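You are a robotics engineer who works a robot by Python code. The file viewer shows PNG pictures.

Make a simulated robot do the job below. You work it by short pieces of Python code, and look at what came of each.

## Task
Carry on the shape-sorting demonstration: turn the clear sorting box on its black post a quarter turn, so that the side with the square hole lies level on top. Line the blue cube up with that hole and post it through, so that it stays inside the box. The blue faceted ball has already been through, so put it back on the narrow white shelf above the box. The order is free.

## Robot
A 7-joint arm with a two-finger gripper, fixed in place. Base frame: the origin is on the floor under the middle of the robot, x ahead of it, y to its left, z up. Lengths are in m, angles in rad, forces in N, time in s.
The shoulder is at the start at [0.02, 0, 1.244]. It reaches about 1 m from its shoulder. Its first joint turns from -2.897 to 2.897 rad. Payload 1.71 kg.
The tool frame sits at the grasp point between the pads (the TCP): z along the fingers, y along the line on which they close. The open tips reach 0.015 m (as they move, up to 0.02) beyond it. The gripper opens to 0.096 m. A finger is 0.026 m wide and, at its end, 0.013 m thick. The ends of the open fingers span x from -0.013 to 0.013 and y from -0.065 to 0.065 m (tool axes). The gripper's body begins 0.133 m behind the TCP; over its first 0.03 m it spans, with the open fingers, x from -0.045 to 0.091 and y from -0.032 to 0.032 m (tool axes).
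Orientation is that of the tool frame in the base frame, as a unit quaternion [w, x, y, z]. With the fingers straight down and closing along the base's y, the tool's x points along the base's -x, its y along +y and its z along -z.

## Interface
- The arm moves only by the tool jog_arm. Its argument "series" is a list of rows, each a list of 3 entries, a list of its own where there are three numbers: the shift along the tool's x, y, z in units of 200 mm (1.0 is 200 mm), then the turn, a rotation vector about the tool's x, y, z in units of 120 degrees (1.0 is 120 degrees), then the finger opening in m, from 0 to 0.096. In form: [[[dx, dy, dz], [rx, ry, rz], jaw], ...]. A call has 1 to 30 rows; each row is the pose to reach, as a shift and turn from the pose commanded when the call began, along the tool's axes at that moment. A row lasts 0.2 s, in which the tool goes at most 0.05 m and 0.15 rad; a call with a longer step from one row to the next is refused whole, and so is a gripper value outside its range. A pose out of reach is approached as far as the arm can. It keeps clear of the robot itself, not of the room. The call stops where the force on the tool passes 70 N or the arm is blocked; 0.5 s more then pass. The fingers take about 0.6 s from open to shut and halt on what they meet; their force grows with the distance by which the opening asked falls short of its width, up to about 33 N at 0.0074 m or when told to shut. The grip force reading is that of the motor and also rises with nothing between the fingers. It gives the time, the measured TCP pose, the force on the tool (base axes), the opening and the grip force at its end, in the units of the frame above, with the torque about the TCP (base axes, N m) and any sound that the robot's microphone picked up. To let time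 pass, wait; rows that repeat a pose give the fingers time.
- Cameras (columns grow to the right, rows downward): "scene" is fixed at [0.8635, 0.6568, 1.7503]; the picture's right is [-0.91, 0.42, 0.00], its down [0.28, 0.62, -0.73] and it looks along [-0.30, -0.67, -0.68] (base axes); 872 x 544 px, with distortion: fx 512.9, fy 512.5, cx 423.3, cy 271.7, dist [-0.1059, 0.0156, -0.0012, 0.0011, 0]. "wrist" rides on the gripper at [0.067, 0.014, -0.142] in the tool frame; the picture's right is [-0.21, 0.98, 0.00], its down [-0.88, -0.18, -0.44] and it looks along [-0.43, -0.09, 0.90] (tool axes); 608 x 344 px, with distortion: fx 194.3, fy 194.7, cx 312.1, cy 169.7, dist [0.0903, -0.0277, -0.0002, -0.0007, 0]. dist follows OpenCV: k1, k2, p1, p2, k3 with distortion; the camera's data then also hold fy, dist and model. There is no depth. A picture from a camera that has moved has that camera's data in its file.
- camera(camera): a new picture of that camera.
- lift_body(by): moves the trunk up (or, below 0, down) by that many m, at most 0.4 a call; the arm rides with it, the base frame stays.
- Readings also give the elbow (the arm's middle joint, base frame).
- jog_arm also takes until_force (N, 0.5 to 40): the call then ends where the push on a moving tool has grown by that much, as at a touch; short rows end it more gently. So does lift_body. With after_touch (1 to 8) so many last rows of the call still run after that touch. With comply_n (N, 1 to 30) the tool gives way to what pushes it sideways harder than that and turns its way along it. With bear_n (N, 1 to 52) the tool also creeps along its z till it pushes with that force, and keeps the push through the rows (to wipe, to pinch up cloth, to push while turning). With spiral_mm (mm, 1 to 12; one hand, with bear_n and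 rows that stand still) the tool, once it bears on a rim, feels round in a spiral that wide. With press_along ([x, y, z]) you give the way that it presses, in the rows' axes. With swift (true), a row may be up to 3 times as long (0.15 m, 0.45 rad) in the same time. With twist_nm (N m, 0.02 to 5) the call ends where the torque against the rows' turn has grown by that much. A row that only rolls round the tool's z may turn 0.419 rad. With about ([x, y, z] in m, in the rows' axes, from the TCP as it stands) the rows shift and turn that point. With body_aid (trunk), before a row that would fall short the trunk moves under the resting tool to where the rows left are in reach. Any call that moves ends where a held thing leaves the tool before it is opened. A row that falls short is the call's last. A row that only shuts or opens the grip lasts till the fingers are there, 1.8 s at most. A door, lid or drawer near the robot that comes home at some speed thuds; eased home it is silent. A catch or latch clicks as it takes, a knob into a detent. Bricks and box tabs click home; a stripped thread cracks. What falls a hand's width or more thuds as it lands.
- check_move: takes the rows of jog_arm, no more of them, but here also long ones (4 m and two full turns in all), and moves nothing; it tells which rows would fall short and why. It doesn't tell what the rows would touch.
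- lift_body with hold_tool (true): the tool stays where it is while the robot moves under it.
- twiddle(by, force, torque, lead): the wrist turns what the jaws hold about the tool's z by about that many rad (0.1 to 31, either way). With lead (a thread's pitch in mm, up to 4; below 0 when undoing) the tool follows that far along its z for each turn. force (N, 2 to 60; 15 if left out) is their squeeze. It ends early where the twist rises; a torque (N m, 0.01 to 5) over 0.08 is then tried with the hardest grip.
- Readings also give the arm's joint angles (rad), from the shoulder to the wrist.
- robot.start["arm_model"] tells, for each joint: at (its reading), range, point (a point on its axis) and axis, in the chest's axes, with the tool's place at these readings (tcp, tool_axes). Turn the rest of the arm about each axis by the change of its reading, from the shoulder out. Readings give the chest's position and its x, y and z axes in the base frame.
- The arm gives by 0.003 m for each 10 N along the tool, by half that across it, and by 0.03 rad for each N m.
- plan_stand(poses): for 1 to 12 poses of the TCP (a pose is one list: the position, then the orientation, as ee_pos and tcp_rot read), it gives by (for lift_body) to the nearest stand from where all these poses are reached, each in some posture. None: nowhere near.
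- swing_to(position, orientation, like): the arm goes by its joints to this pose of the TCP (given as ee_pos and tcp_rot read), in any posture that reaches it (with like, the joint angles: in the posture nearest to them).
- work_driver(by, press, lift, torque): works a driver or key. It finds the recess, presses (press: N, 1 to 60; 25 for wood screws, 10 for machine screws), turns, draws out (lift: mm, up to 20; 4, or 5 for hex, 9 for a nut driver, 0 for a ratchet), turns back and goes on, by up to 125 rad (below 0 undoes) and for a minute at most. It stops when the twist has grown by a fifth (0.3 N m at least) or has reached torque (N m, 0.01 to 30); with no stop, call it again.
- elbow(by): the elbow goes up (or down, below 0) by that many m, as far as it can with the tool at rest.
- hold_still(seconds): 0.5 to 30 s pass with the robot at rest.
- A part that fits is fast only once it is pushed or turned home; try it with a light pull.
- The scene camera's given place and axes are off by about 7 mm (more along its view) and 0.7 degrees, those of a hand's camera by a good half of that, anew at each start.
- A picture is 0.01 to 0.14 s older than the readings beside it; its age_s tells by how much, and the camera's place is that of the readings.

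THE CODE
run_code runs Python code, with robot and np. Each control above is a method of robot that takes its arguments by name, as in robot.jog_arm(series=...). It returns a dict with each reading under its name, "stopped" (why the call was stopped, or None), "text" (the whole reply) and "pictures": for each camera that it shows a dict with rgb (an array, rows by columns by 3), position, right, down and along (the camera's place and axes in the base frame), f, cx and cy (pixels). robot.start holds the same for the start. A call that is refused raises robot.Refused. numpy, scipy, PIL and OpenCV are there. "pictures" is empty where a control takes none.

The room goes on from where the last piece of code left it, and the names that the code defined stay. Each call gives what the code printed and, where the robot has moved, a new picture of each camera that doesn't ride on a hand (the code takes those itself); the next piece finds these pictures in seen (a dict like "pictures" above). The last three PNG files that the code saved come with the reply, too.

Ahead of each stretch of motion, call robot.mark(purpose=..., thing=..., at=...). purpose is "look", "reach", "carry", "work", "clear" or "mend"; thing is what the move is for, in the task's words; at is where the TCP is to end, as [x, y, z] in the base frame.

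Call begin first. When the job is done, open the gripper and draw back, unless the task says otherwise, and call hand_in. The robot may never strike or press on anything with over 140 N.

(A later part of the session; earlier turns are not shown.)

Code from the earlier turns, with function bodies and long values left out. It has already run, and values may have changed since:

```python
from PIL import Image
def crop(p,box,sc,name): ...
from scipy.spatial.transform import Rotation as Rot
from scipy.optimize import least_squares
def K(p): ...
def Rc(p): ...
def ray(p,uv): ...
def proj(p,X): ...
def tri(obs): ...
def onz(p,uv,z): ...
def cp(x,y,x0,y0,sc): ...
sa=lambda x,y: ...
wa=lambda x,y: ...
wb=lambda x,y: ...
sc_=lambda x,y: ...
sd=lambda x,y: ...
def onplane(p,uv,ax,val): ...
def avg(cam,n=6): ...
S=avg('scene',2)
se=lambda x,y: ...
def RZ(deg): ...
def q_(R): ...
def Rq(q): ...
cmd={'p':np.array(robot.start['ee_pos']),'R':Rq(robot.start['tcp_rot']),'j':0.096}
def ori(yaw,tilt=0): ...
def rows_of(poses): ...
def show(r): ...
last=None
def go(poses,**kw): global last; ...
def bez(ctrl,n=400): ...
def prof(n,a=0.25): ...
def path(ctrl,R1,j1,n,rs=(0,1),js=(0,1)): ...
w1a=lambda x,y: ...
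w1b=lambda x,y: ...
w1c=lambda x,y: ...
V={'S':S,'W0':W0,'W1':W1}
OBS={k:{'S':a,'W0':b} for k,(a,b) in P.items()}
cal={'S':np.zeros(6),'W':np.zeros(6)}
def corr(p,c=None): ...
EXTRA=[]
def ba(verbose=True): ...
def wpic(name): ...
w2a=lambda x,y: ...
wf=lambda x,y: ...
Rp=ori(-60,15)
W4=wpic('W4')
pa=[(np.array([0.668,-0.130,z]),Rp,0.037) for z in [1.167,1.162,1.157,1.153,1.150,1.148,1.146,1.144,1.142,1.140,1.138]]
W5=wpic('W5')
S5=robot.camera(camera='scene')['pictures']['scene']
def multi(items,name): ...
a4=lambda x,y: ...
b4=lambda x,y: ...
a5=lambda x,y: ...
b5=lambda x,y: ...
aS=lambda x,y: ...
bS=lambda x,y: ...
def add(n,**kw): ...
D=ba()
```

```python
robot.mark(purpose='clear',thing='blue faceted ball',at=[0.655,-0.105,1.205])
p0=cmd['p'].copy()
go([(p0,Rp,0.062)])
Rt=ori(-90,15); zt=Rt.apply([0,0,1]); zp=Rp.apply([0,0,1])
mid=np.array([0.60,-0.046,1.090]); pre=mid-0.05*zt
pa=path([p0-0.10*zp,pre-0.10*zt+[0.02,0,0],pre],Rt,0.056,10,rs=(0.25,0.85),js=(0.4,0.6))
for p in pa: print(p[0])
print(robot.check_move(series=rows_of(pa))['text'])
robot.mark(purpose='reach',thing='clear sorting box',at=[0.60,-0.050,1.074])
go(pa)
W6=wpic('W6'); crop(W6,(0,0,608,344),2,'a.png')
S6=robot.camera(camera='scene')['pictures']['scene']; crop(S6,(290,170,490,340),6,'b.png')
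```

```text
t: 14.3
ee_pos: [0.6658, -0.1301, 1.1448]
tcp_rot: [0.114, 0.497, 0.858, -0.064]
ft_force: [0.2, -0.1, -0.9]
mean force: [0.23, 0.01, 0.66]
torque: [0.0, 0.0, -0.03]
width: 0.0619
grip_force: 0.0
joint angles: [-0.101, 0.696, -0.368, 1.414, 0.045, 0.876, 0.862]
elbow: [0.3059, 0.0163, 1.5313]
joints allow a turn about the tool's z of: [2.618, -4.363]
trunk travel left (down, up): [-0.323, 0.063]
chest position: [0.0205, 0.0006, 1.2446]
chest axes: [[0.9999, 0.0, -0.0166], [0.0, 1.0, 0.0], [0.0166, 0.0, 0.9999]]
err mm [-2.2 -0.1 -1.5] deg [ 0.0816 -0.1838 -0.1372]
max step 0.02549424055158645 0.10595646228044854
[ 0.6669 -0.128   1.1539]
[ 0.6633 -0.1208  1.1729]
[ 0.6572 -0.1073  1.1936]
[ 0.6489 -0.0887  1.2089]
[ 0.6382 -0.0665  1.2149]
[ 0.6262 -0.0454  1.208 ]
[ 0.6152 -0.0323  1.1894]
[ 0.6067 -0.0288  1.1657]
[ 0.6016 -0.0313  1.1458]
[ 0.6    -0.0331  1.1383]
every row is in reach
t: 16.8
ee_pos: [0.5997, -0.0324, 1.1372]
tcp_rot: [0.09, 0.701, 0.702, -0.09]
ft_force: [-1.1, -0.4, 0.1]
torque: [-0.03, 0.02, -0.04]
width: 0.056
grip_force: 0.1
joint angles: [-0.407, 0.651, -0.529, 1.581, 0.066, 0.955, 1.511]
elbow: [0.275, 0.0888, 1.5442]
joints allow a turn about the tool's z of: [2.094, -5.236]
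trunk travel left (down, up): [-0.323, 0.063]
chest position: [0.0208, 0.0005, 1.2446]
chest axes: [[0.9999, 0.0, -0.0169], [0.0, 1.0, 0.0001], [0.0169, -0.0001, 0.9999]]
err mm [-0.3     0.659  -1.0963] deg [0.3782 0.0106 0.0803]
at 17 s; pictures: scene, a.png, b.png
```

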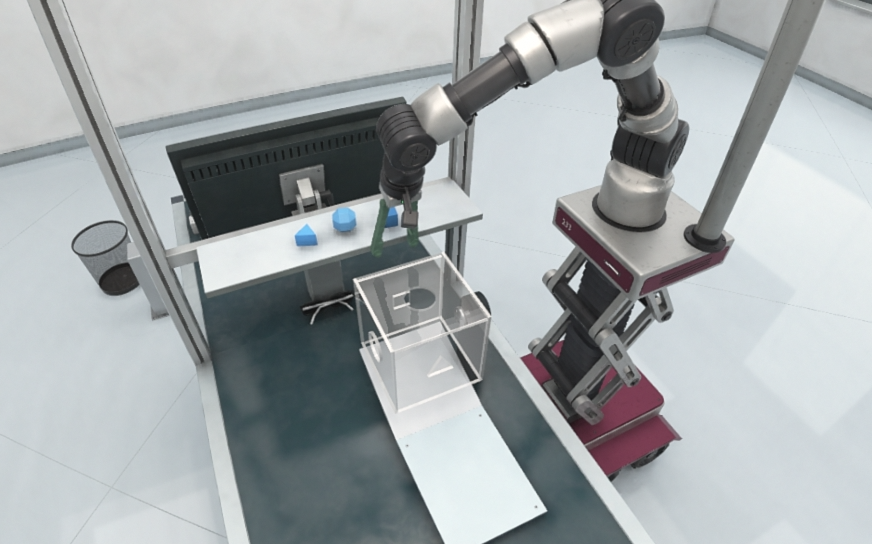

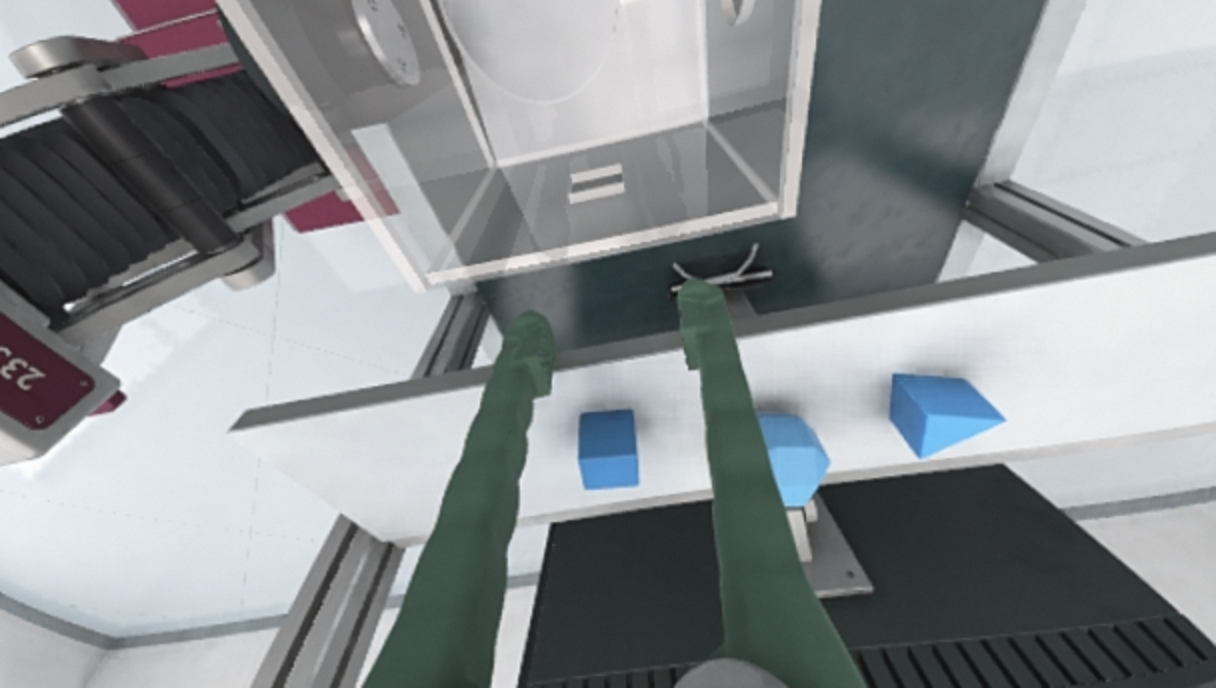

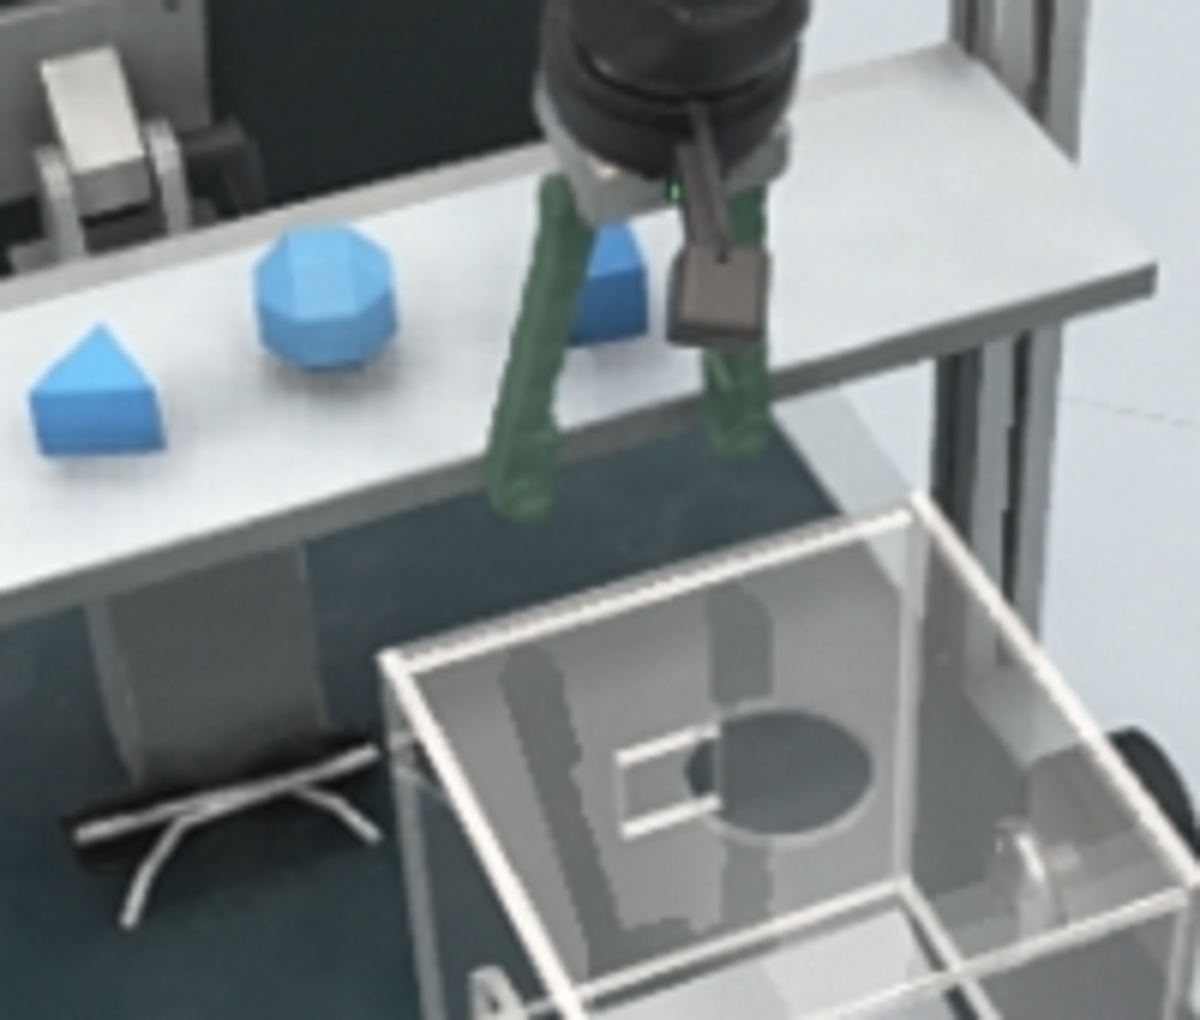

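```python
crop(W6,(195,45,415,160),6,'a.png')
multi([(W6,(275,195,335,255),8),(W6,(440,175,510,245),8),(W6,(105,195,135,225),8)],'b.png')
multi([(S,(345,268,365,288),15),(S,(433,243,453,263),15),(S,(480,306,500,326),15),(S,(382,341,402,361),15)],'c.png')
```

```text
at 17 s; pictures: a.png, b.png, c.png
```

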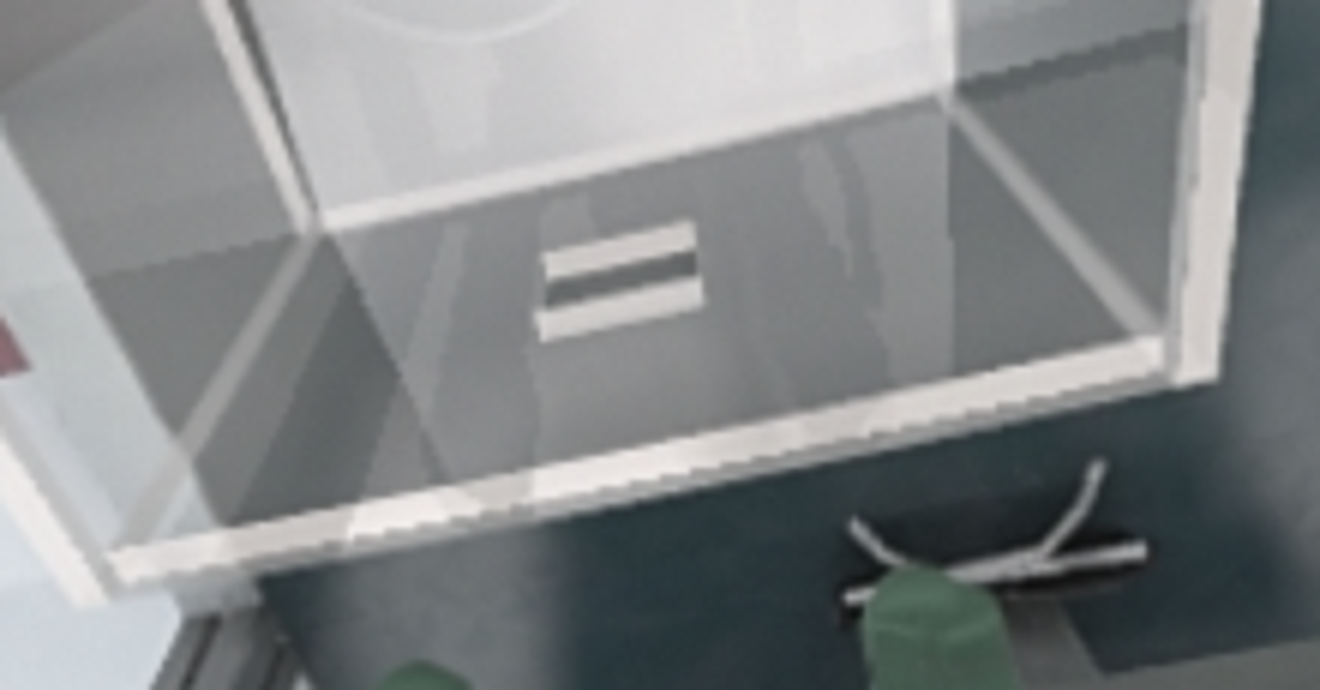

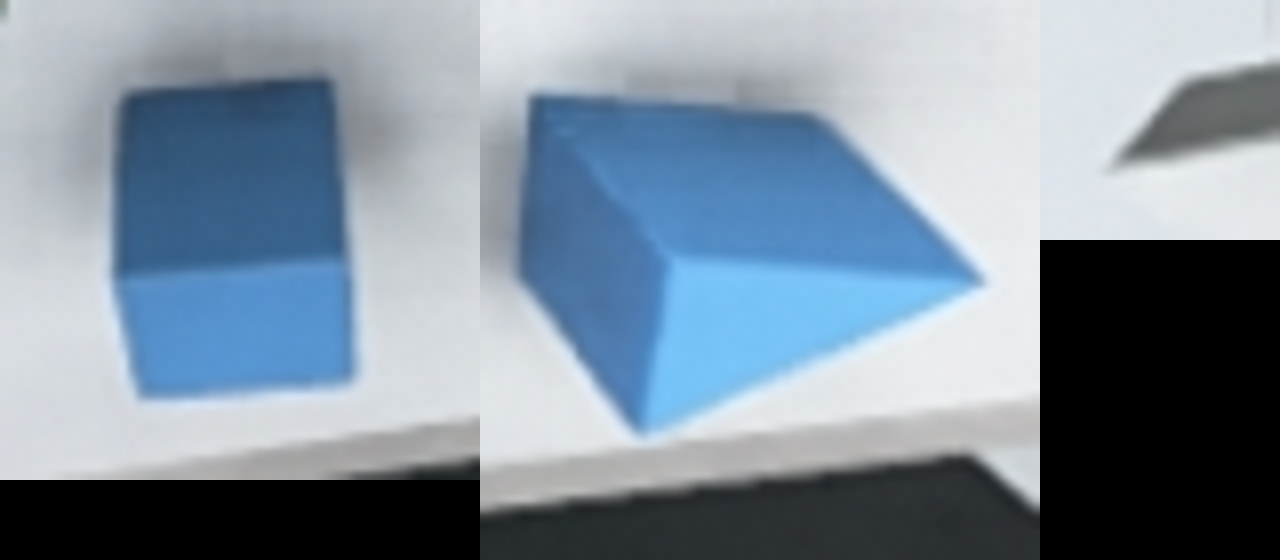

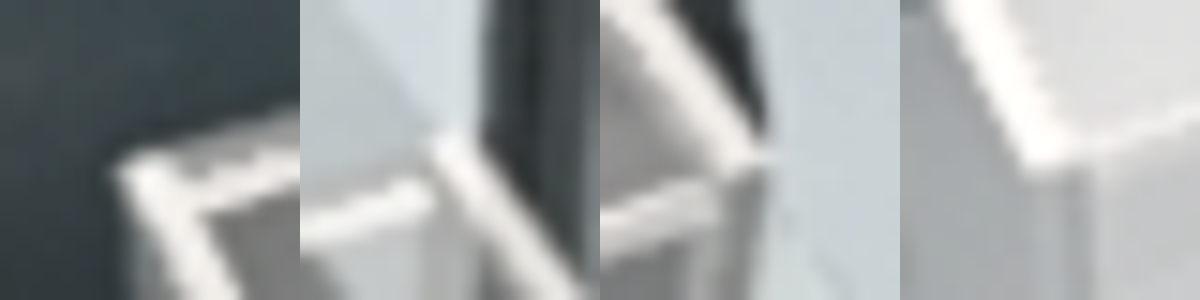

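```python
a6=lambda x,y:cp(x,y,195,45,6); b6=lambda x,y:cp(x,y,275,195,8); c6=lambda x,y:cp(x-480,y,440,175,8); d6=lambda x,y:cp(x-1040,y,105,195,8)
add('top +x -y',S=cp(115,166,345,268,15),W6=a6(1218,381))
add('top -x -y',S=cp(465-300,132,433,243,15),W6=a6(75,612))
add('top -x +y',S=cp(778-600,160,480,306,15))
add('top +x +y',S=cp(1030-900,178,382,341,15))
add('cube top -x+y',W6=b6(113,276));add('cube top +x+y',W6=b6(351,257));add('cube top +x-y',W6=b6(357,381));add('cube top -x-y',W6=b6(139,402));add('cube bot -x+y',W6=b6(120,94));add('cube bot +x+y',W6=b6(333,76))
add('pr top a',W6=c6(673,254));add('pr top b',W6=c6(992,285));add('pr top c',W6=c6(642,440));add('pr bot a',W6=c6(529,92));add('pr bot c',W6=c6(517,274))
add('shelf -x +y',W6=d6(1107,171)); add('shelf low',W6=d6(1187,77),S=sc_(1209,237))
SG={'top -x -y':(-1,-1,1),'top +x -y':(1,-1,1),'top -x +y':(-1,1,1),'top +x +y':(1,1,1),'bot -x +y':(-1,1,-1),'bot +x +y':(1,1,-1)}
PAR={'cx':0.595,'cy':0.068,'cz':0.985,'yaw':0.0,'r0':0.0,'hx':0.094,'h':0.094,'qx':0.58,'qy':-0.114,'qz':1.13,'qyaw':-0.16,'qa':0.015}
def boxpt(Q,l,roll): return np.array([Q['cx'],Q['cy'],Q['cz']])+(Rot.from_euler('z',Q['yaw'])*Rot.from_euler('x',roll)).apply(l)
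MODEL={n:(lambda Q,s=s: boxpt(Q,np.array(s)*[Q['hx'],Q['h'],Q['h']],Q['r0'])) for n,s in SG.items()}
for n,s in {'cube top -x+y':(-1,1,1),'cube top +x+y':(1,1,1),'cube top +x-y':(1,-1,1),'cube top -x-y':(-1,-1,1),'cube bot -x+y':(-1,1,-1),'cube bot +x+y':(1,1,-1)}.items():
    MODEL[n]=lambda Q,s=s: np.array([Q['qx'],Q['qy'],Q['qz']])+Rot.from_euler('z',Q['qyaw']).apply(np.array(s)*Q['qa'])
PV={}
def cam(v): return corr(corr(V[v]),PV.get(v,np.zeros(6)))
def ba2(verbose=False):
    names=[n for n in OBS if n not in MODEL]; X0=np.array([tri([(corr(V[v]),uv) for v,uv in OBS[n].items()])[0] for n in names])
    pk=list(PAR); wv=[v for v in V if v[0]=='W' and any(v in o for o in OBS.values())]; a=12+len(pk); b=a+6*len(wv)
    def unpack(x):
        Q=dict(zip(pk,x[12:a])); pv=dict(zip(wv,x[a:b].reshape(-1,6))); D=dict(zip(names,x[b:].reshape(-1,3)))
        for n in MODEL: D[n]=MODEL[n](Q)
        return Q,pv,D
    def res(x,rep=False):
        cs,cw=x[:6],x[6:12]; Q,pv,D=unpack(x); r=[]
        for v in V:
            nn=[n for n in OBS if v in OBS[n]]
            if not nn: continue
            p=corr(V[v],cs) if v[0]=='S' else corr(corr(V[v],cw),pv[v])
            e=proj(p,[D[n] for n in nn])-np.array([OBS[n][v] for n in nn]); r.append(e.ravel()/0.35)
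            if rep: print(v,'rms',np.sqrt((e**2).mean()).round(2),[(n,ee.round(1)) for n,ee in zip(nn,e) if np.abs(ee).max()>0.8])
        r+= [cs[:3]/np.array([.005,.005,.008]),cs[3:]/np.radians(0.5),cw[:3]/np.array([.003,.003,.004]),cw[3:]/np.radians(0.3)]
        for v in wv: r+=[pv[v][:3]/0.0006,pv[v][3:]/np.radians(0.12)]
        zs=np.array([D['screw%d'%i][2] for i in (1,2,3,4)]); r.append((zs-zs.mean())/0.0003)
        zs=np.array([D[n][2] for n in ('shelf -x +y','shelf +x +y','pr bot a','pr bot c','cube bot -x+y')]); r.append((zs-zs.mean())/0.0004)
        for f in EXTRA: r.append(np.ravel(f(D,Q)))
        return np.concatenate(r)
    s=least_squares(res,np.r_[cal['S'],cal['W'],[PAR[k] for k in pk],np.ravel([PV.get(v,np.zeros(6)) for v in wv]),X0.ravel()],loss='soft_l1',f_scale=2,x_scale=0.01,max_nfev=25)
    cal['S'],cal['W']=s.x[:6],s.x[6:12]; res(s.x,True); Q,pv,D=unpack(s.x); PAR.update(Q); PV.update(pv)
    sd_=np.sqrt(np.diag(np.linalg.pinv(s.jac.T@s.jac)))
    print('S',cal['S'][:3]*1000,np.degrees(cal['S'][3:]),'W',cal['W'][:3]*1000,np.degrees(cal['W'][3:]),'sdW',sd_[6:9]*1000,np.degrees(sd_[9:12]))
    print({k:(round(Q[k],4),round(e,4)) for k,e in zip(pk,sd_[12:a])})
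    return D
D=ba2()
for n in ['shelf -x +y','shelf +x +y','shelf low','screw1','bt1','top -x -y','top +x -y']: print(n,D[n])
```

```text
S rms 0.39 [('bot +x +y', array([-2.1,  1.2]))]
W0 rms 0.45 [('bot -x +y', array([ 0.9, -2.1])), ('bot +x +y', array([0.4, 0.9]))]
W1 rms 0.33 []
W2 rms 0.17 []
W4 rms 0.29 [('cube top +x+y', array([0.8, 0.5]))]
W5 rms 0.22 []
W6 rms 0.22 []
S [ 2.4756 -4.9215  0.3158] [-0.6413  0.2584 -0.254 ] W [ 3.3302 -2.5484  0.3027] [ 0.0779  0.3488 -0.3759] sdW [0.972  1.8971 2.4593] [0.1095 0.1152 0.1189]
{'cx': (np.float64(0.5953), np.float64(0.0009)), 'cy': (np.float64(0.0702), np.float64(0.0011)), 'cz': (np.float64(0.9874), np.float64(0.003)), 'yaw': (np.float64(-0.0003), np.float64(0.0026)), 'r0': (np.float64(-0.0009), np.float64(0.0031)), 'hx': (np.float64(0.0949), np.float64(0.0003)), 'h': (np.float64(0.0948), np.float64(0.0002)), 'qx': (np.float64(0.5804), np.float64(0.001)), 'qy': (np.float64(-0.1118), np.float64(0.0011)), 'qz': (np.float64(1.1323), np.float64(0.003)), 'qyaw': (np.float64(-0.1357), np.float64(0.0043)), 'qa': (np.float64(0.0145), np.float64(0.0001))}
shelf -x +y [ 0.3929 -0.0634  1.1172]
shelf +x +y [ 0.9489 -0.0626  1.1175]
shelf low [ 0.3934 -0.0629  1.1025]
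screw1 [0.5148 0.4096 0.8124]
bt1 [0.6438 0.2926 0.8576]
top -x -y [ 0.5004 -0.0246  1.0823]
top +x -y [ 0.6902 -0.0246  1.0823]
at 17 s; pictures: none, as the robot has not moved
```

```python
ctr=np.array([0.5975,PAR['cy'],PAR['cz']])
def arc(th,R=Rt,s=0.075):
    c=ctr+Rot.from_euler('x',-th,degrees=True).apply([0,-0.101,s]); return c-R.apply([0.007,0,0.012])
print(arc(0),arc(10),arc(90))
ins=np.array([0.598,-0.0455,1.077])
pa=path([[0.599,-0.046,1.092],ins],Rt,0.056,4)
for p in pa: print(p[0])
go(pa)
robot.mark(purpose='work',thing='clear sorting box',at=arc(90).tolist())
pa=[(np.array([0.5975,-0.040,1.0765]),Rt,0.056)]+[(arc(t),Rt,0.056) for t in (1,3.5,6,8.5,11,13.5,16,18)]
go(pa,until_force=15)
W7=wpic('W7'); crop(W7,(0,0,608,344),2,'a.png')
S7=robot.camera(camera='scene')['pictures']['scene']; crop(S7,(330,210,530,420),5,'b.png')
```

```text
[ 0.5975 -0.0345  1.0758] [ 0.5975 -0.0199  1.0922] [0.5975 0.1415 1.1018]
max step 0.018374406573240732 3.925231146709438e-17
[ 0.5997 -0.0365  1.1258]
[ 0.5992 -0.0409  1.1079]
[ 0.5986 -0.0444  1.0899]
[ 0.598  -0.0455  1.077 ]
t: 17.9
ee_pos: [0.5964, -0.0434, 1.0755]
tcp_rot: [0.091, 0.701, 0.701, -0.092]
ft_force: [-0.5, -0.6, -0.3]
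torque: [0.0, -0.02, 0.01]
width: 0.056
grip_force: 0.2
joint angles: [-0.374, 0.73, -0.504, 1.644, 0.096, 0.815, 1.494]
elbow: [0.2978, 0.0919, 1.5206]
joints allow a turn about the tool's z of: [2.269, -5.236]
trunk travel left (down, up): [-0.323, 0.063]
chest position: [0.0205, 0.0008, 1.2446]
chest axes: [[0.9999, 0.0, -0.0166], [0.0, 1.0, -0.0001], [0.0166, 0.0001, 0.9999]]
err mm [-1.6  2.1 -1.5] deg [ 0.1267  0.0804 -0.0106]
t: 20.3
ee_pos: [0.596, -0.0079, 1.1028]
tcp_rot: [0.091, 0.701, 0.701, -0.092]
ft_force: [-0.6, -1.8, -0.2]
torque: [-0.04, -0.01, -0.03]
width: 0.056
grip_force: 0.0
joint angles: [-0.449, 0.695, -0.52, 1.618, 0.084, 0.892, 1.555]
elbow: [0.2838, 0.1051, 1.5346]
joints allow a turn about the tool's z of: [2.094, -5.236]
trunk travel left (down, up): [-0.323, 0.063]
chest position: [0.0205, 0.0005, 1.2446]
chest axes: [[0.9999, 0.0, -0.0167], [0.0, 1.0, 0.0001], [0.0167, -0.0001, 0.9999]]
err mm [-1.5    -1.5198 -0.5173] deg [ 0.1267  0.0804 -0.0106]
at 20 s; pictures: scene, a.png, b.png
```

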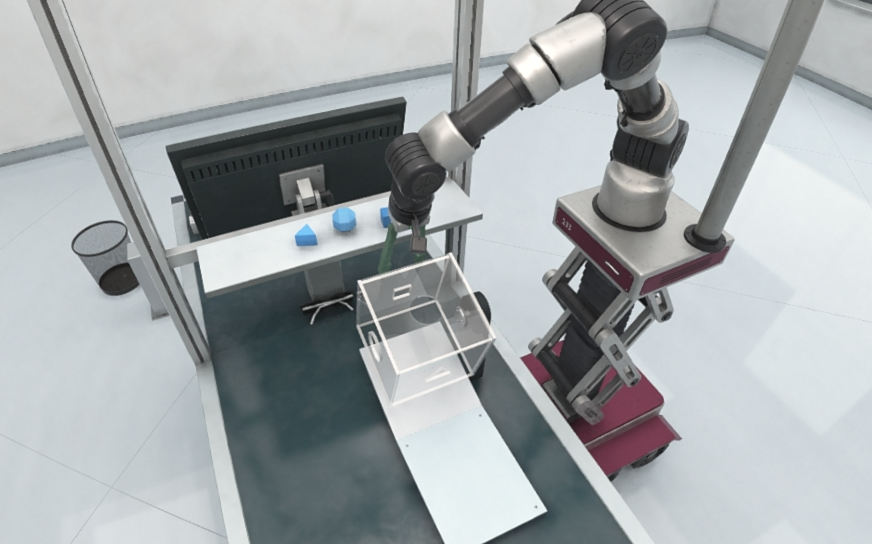

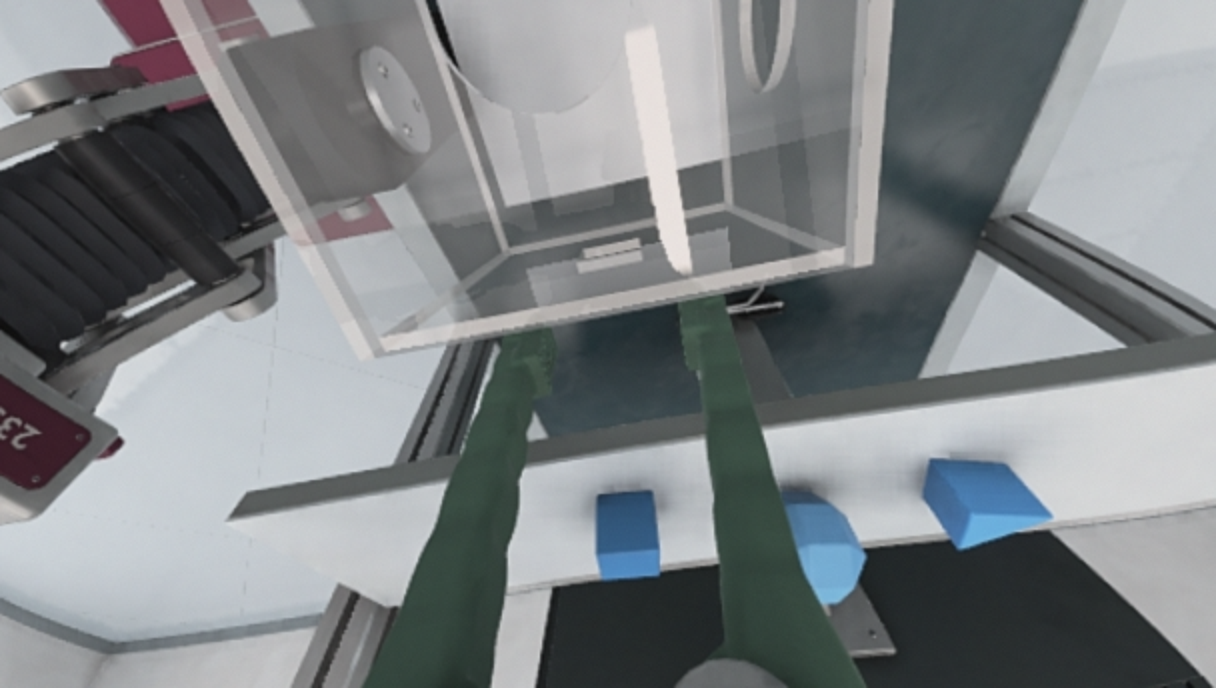

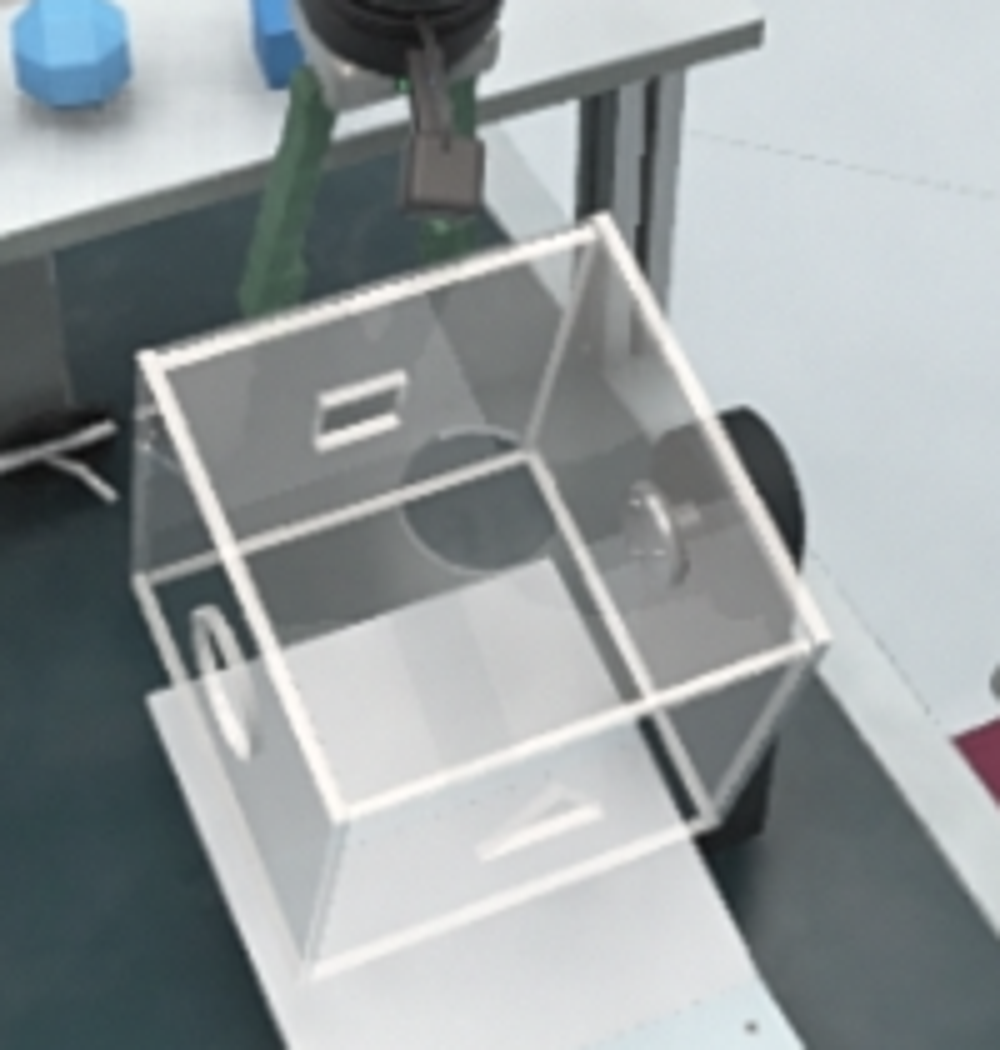

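```python
s7=lambda x,y:cp(x,y,330,210,5)
def fitang(obs,th0):
    def f(t): return np.concatenate([proj(p,boxpt(PAR,np.array(s)*0.0949,-np.radians(t[0])))[0]-uv for p,s,uv in obs])
    s=least_squares(f,[th0]); return s.x[0],s.fun.round(1)
print(fitang([(corr(S7),(1,-1,1),s7(137,355)),(corr(S7),(-1,-1,1),s7(607,213)),(corr(S7),(-1,1,1),s7(830,640)),(corr(S7),(1,1,1),s7(335,822))],18))
th,e=fitang([(corr(W7),(1,-1,1),wf(874,265)),(corr(W7),(-1,-1,1),wf(361,360))],18); print(th,e)
if 13<th<22:
    pa=[(arc(18+(82-18)*s),Rt,0.056) for s in prof(16,0.25)]
    go(pa)
    W8=wpic('W8'); crop(W8,(0,0,608,344),2,'a.png')
    S8=robot.camera(camera='scene')['pictures']['scene']; crop(S8,(330,230,530,440),5,'b.png')
```

```text
(np.float64(16.781941623615225), array([ 0.2, -0.3,  0.1, -0.3,  0.6, -0.3, -0. ,  0.2]))
17.465306953229494 [ 1.3  0.9 -0.5  1.8]
t: 23.8
ee_pos: [0.5963, 0.1266, 1.1086]
tcp_rot: [0.091, 0.701, 0.702, -0.091]
ft_force: [0.0, 0.9, 0.8]
torque: [0.01, 0.09, -0.04]
width: 0.056
grip_force: 0.1
joint angles: [-0.649, 0.749, -0.51, 1.484, 0.099, 1.028, 1.77]
elbow: [0.2701, 0.1654, 1.5149]
joints allow a turn about the tool's z of: [1.745, -5.411]
trunk travel left (down, up): [-0.323, 0.063]
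chest position: [0.0204, 0.0007, 1.2446]
chest axes: [[0.9999, 0.0, -0.0165], [0.0, 1.0, -0.0001], [0.0165, 0.0001, 0.9999]]
err mm [-1.2    -0.1139 -2.6324] deg [0.2175 0.0106 0.0803]
at 24 s; pictures: scene, a.png, b.png
```

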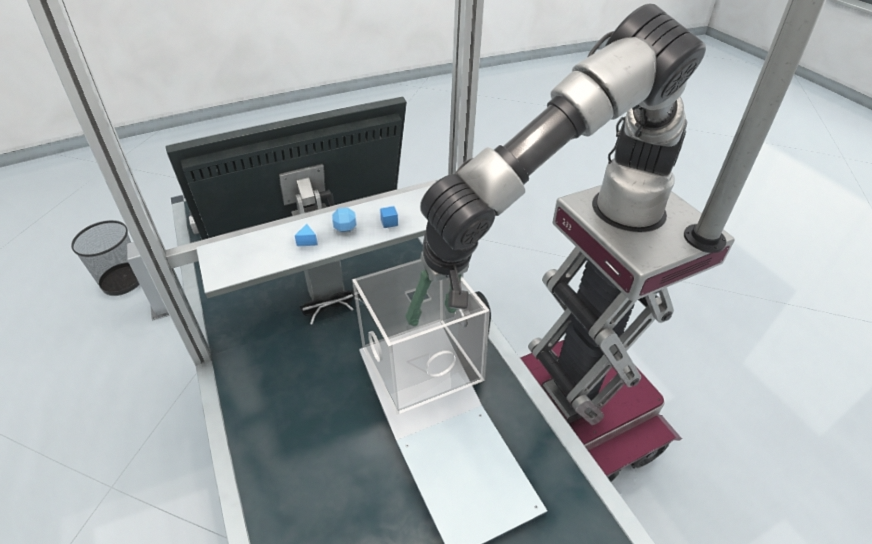

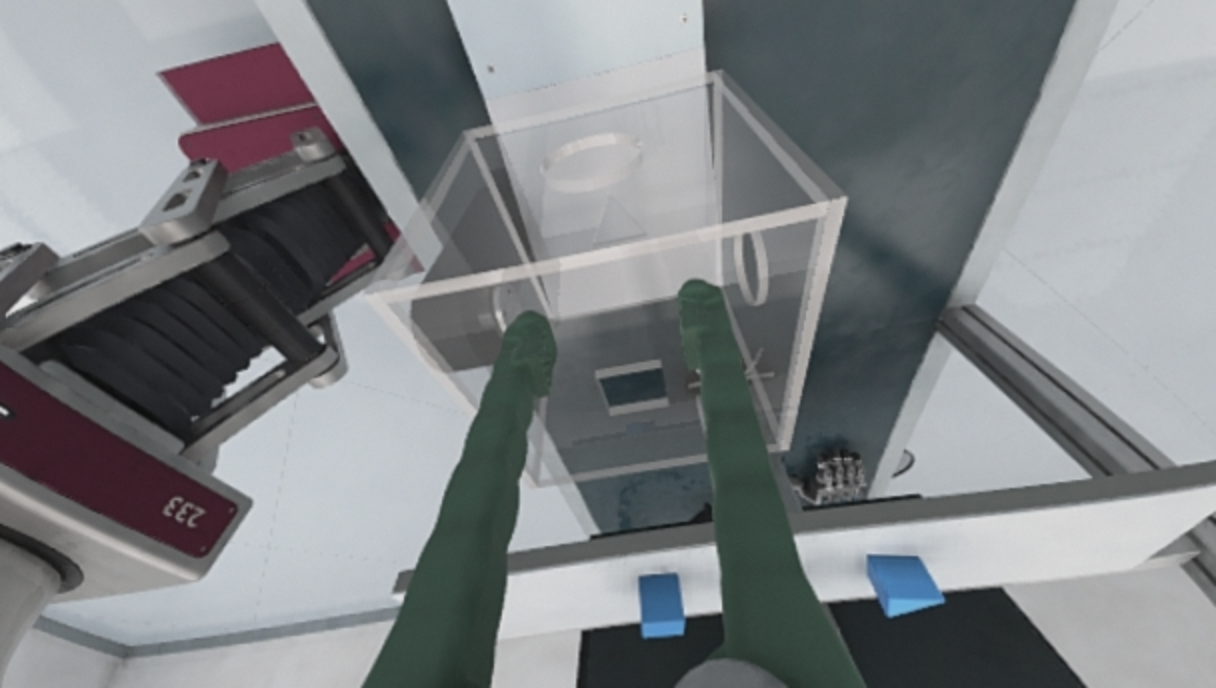

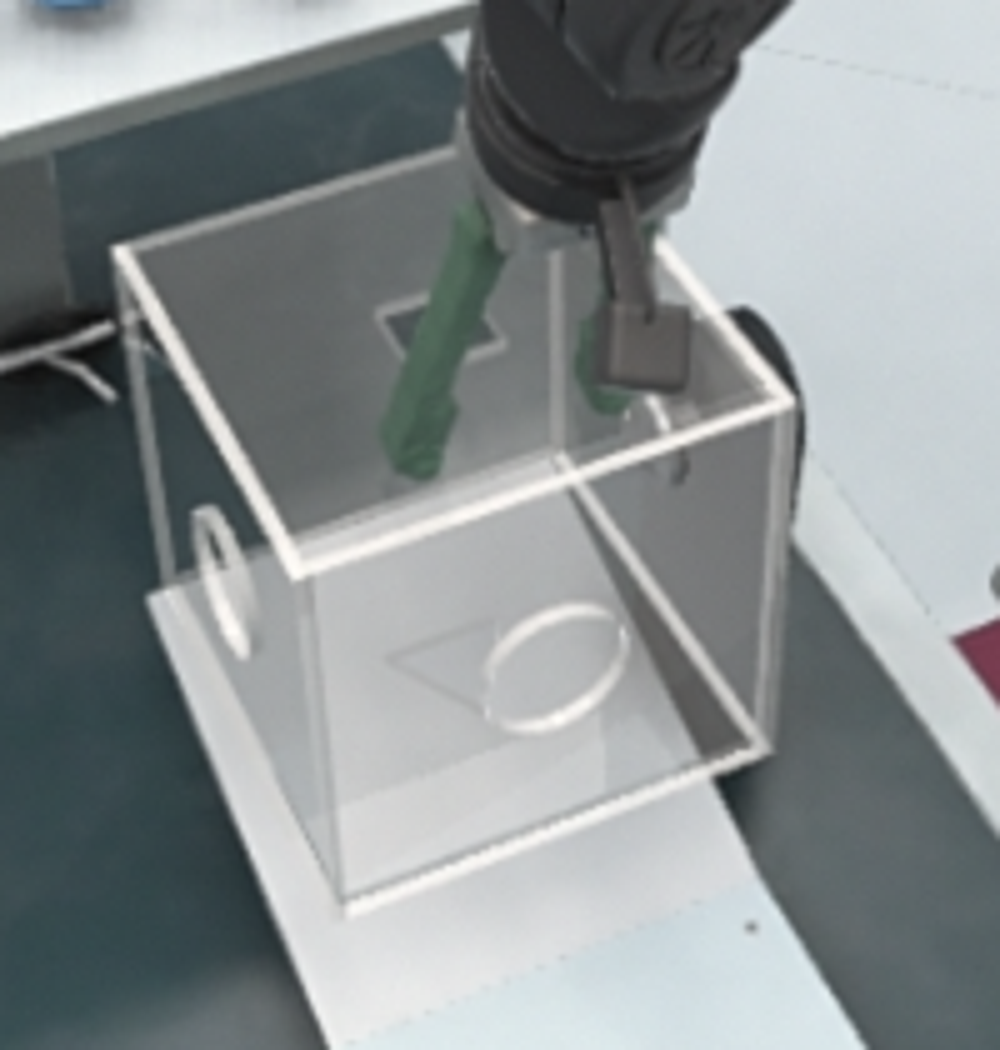

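```python
print(fitang([(corr(S8),(1,-1,1),sa(294,579)),(corr(S8),(-1,-1,1),sa(798,399)),(corr(S8),(1,-1,-1),sa(111,249)),(corr(S8),(-1,1,1),sa(773,752))],84))
print(fitang([(corr(W8),(1,-1,1),wf(848,197)),(corr(W8),(-1,-1,1),wf(364,292)),(corr(W8),(1,-1,-1),wf(789,451)),(corr(W8),(1,1,1),wf(722,69)),(corr(W8),(-1,1,1),wf(463,131))],84))
multi([(S8,(345,268,365,288),15),(S8,(473,370,493,390),15),(S8,(480,300,500,320),15),(S8,(382,335,402,355),15)],'c.png')
crop(W8,(170,25,440,255),5,'a.png')
def ang_from_tcp(p,R,off=0):
    c=np.array(p)+R.apply([0.007,0,0.012])-ctr
    return least_squares(lambda t: c[1]*(-np.cos(np.radians(t)))+c[2]*np.sin(np.radians(t))-0.101-off,[80]).x[0]
print(ang_from_tcp(last['ee_pos'],Rq(last['tcp_rot'])))
```

```text
(np.float64(84.74699617499682), array([-0.2, -0.3,  0. ,  0.4, -0.1, -0.3,  0.1, -0.4]))
(np.float64(85.86611615943484), array([-0.8,  0.1, -2.9,  1.9, -0.1,  1.3, -0. ,  1.7, -0.1,  1.4]))
84.03315000861535
at 24 s; pictures: c.png, a.png
```

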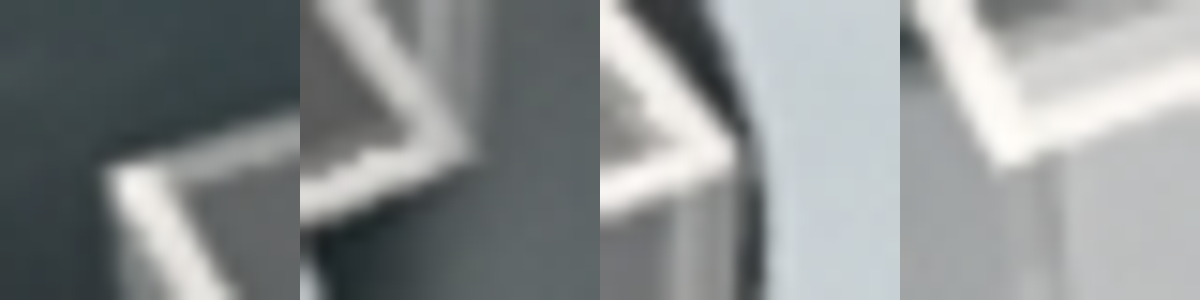

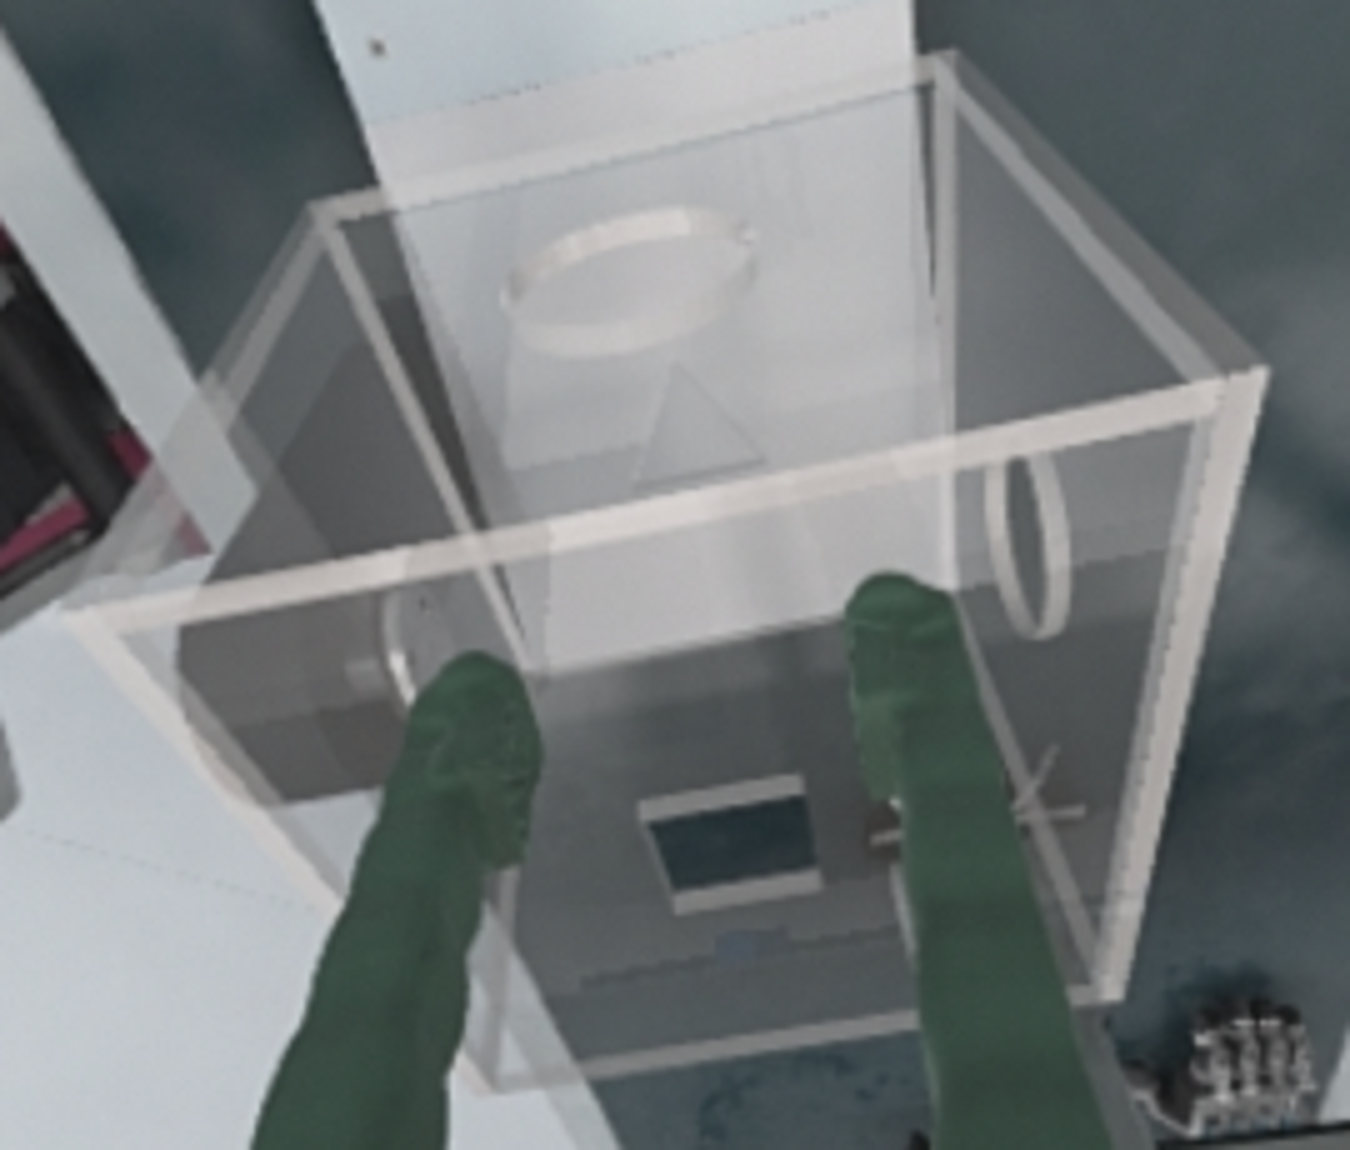

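```python
pa=[(arc(t),Rt,0.056) for t in (83.5,85,86.2,87.0)]
go(pa)
W9=wpic('W9'); crop(W9,(170,25,440,255),5,'a.png')
S9=robot.camera(camera='scene')['pictures']['scene']; crop(S9,(330,230,530,440),5,'b.png')
def cmp4(A,name):
    bx=[(345,268,365,288),(472,370,492,390),(480,306,500,326),(382,341,402,361)]
    o=Image.new('RGB',(1200,600))
    for j,p in enumerate([S,A]):
        for i,b in enumerate(bx): o.paste(Image.fromarray(p['rgb']).crop(b).resize((300,300),Image.BICUBIC),(300*i,300*j))
    o.save(name)
cmp4(S9,'c.png')
print(ang_from_tcp(last['ee_pos'],Rq(last['tcp_rot'])))
```

```text
t: 24.9
ee_pos: [0.5944, 0.1367, 1.1063]
tcp_rot: [0.09, 0.701, 0.701, -0.09]
ft_force: [0.3, 0.2, -0.1]
torque: [0.01, -0.03, 0.02]
width: 0.056
grip_force: 0.0
joint angles: [-0.661, 0.759, -0.506, 1.478, 0.103, 1.028, 1.785]
elbow: [0.2682, 0.1682, 1.5117]
joints allow a turn about the tool's z of: [1.745, -5.411]
trunk travel left (down, up): [-0.323, 0.063]
chest position: [0.0205, 0.0006, 1.2446]
chest axes: [[0.9999, 0.0, -0.0166], [0.0, 1.0, 0.0], [0.0166, 0.0, 0.9999]]
heard: click
err mm [-3.1     0.5885  0.7358] deg [ 0.3679  0.     -0.    ]
86.45438027476894
at 25 s; pictures: scene, a.png, b.png, c.png
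```

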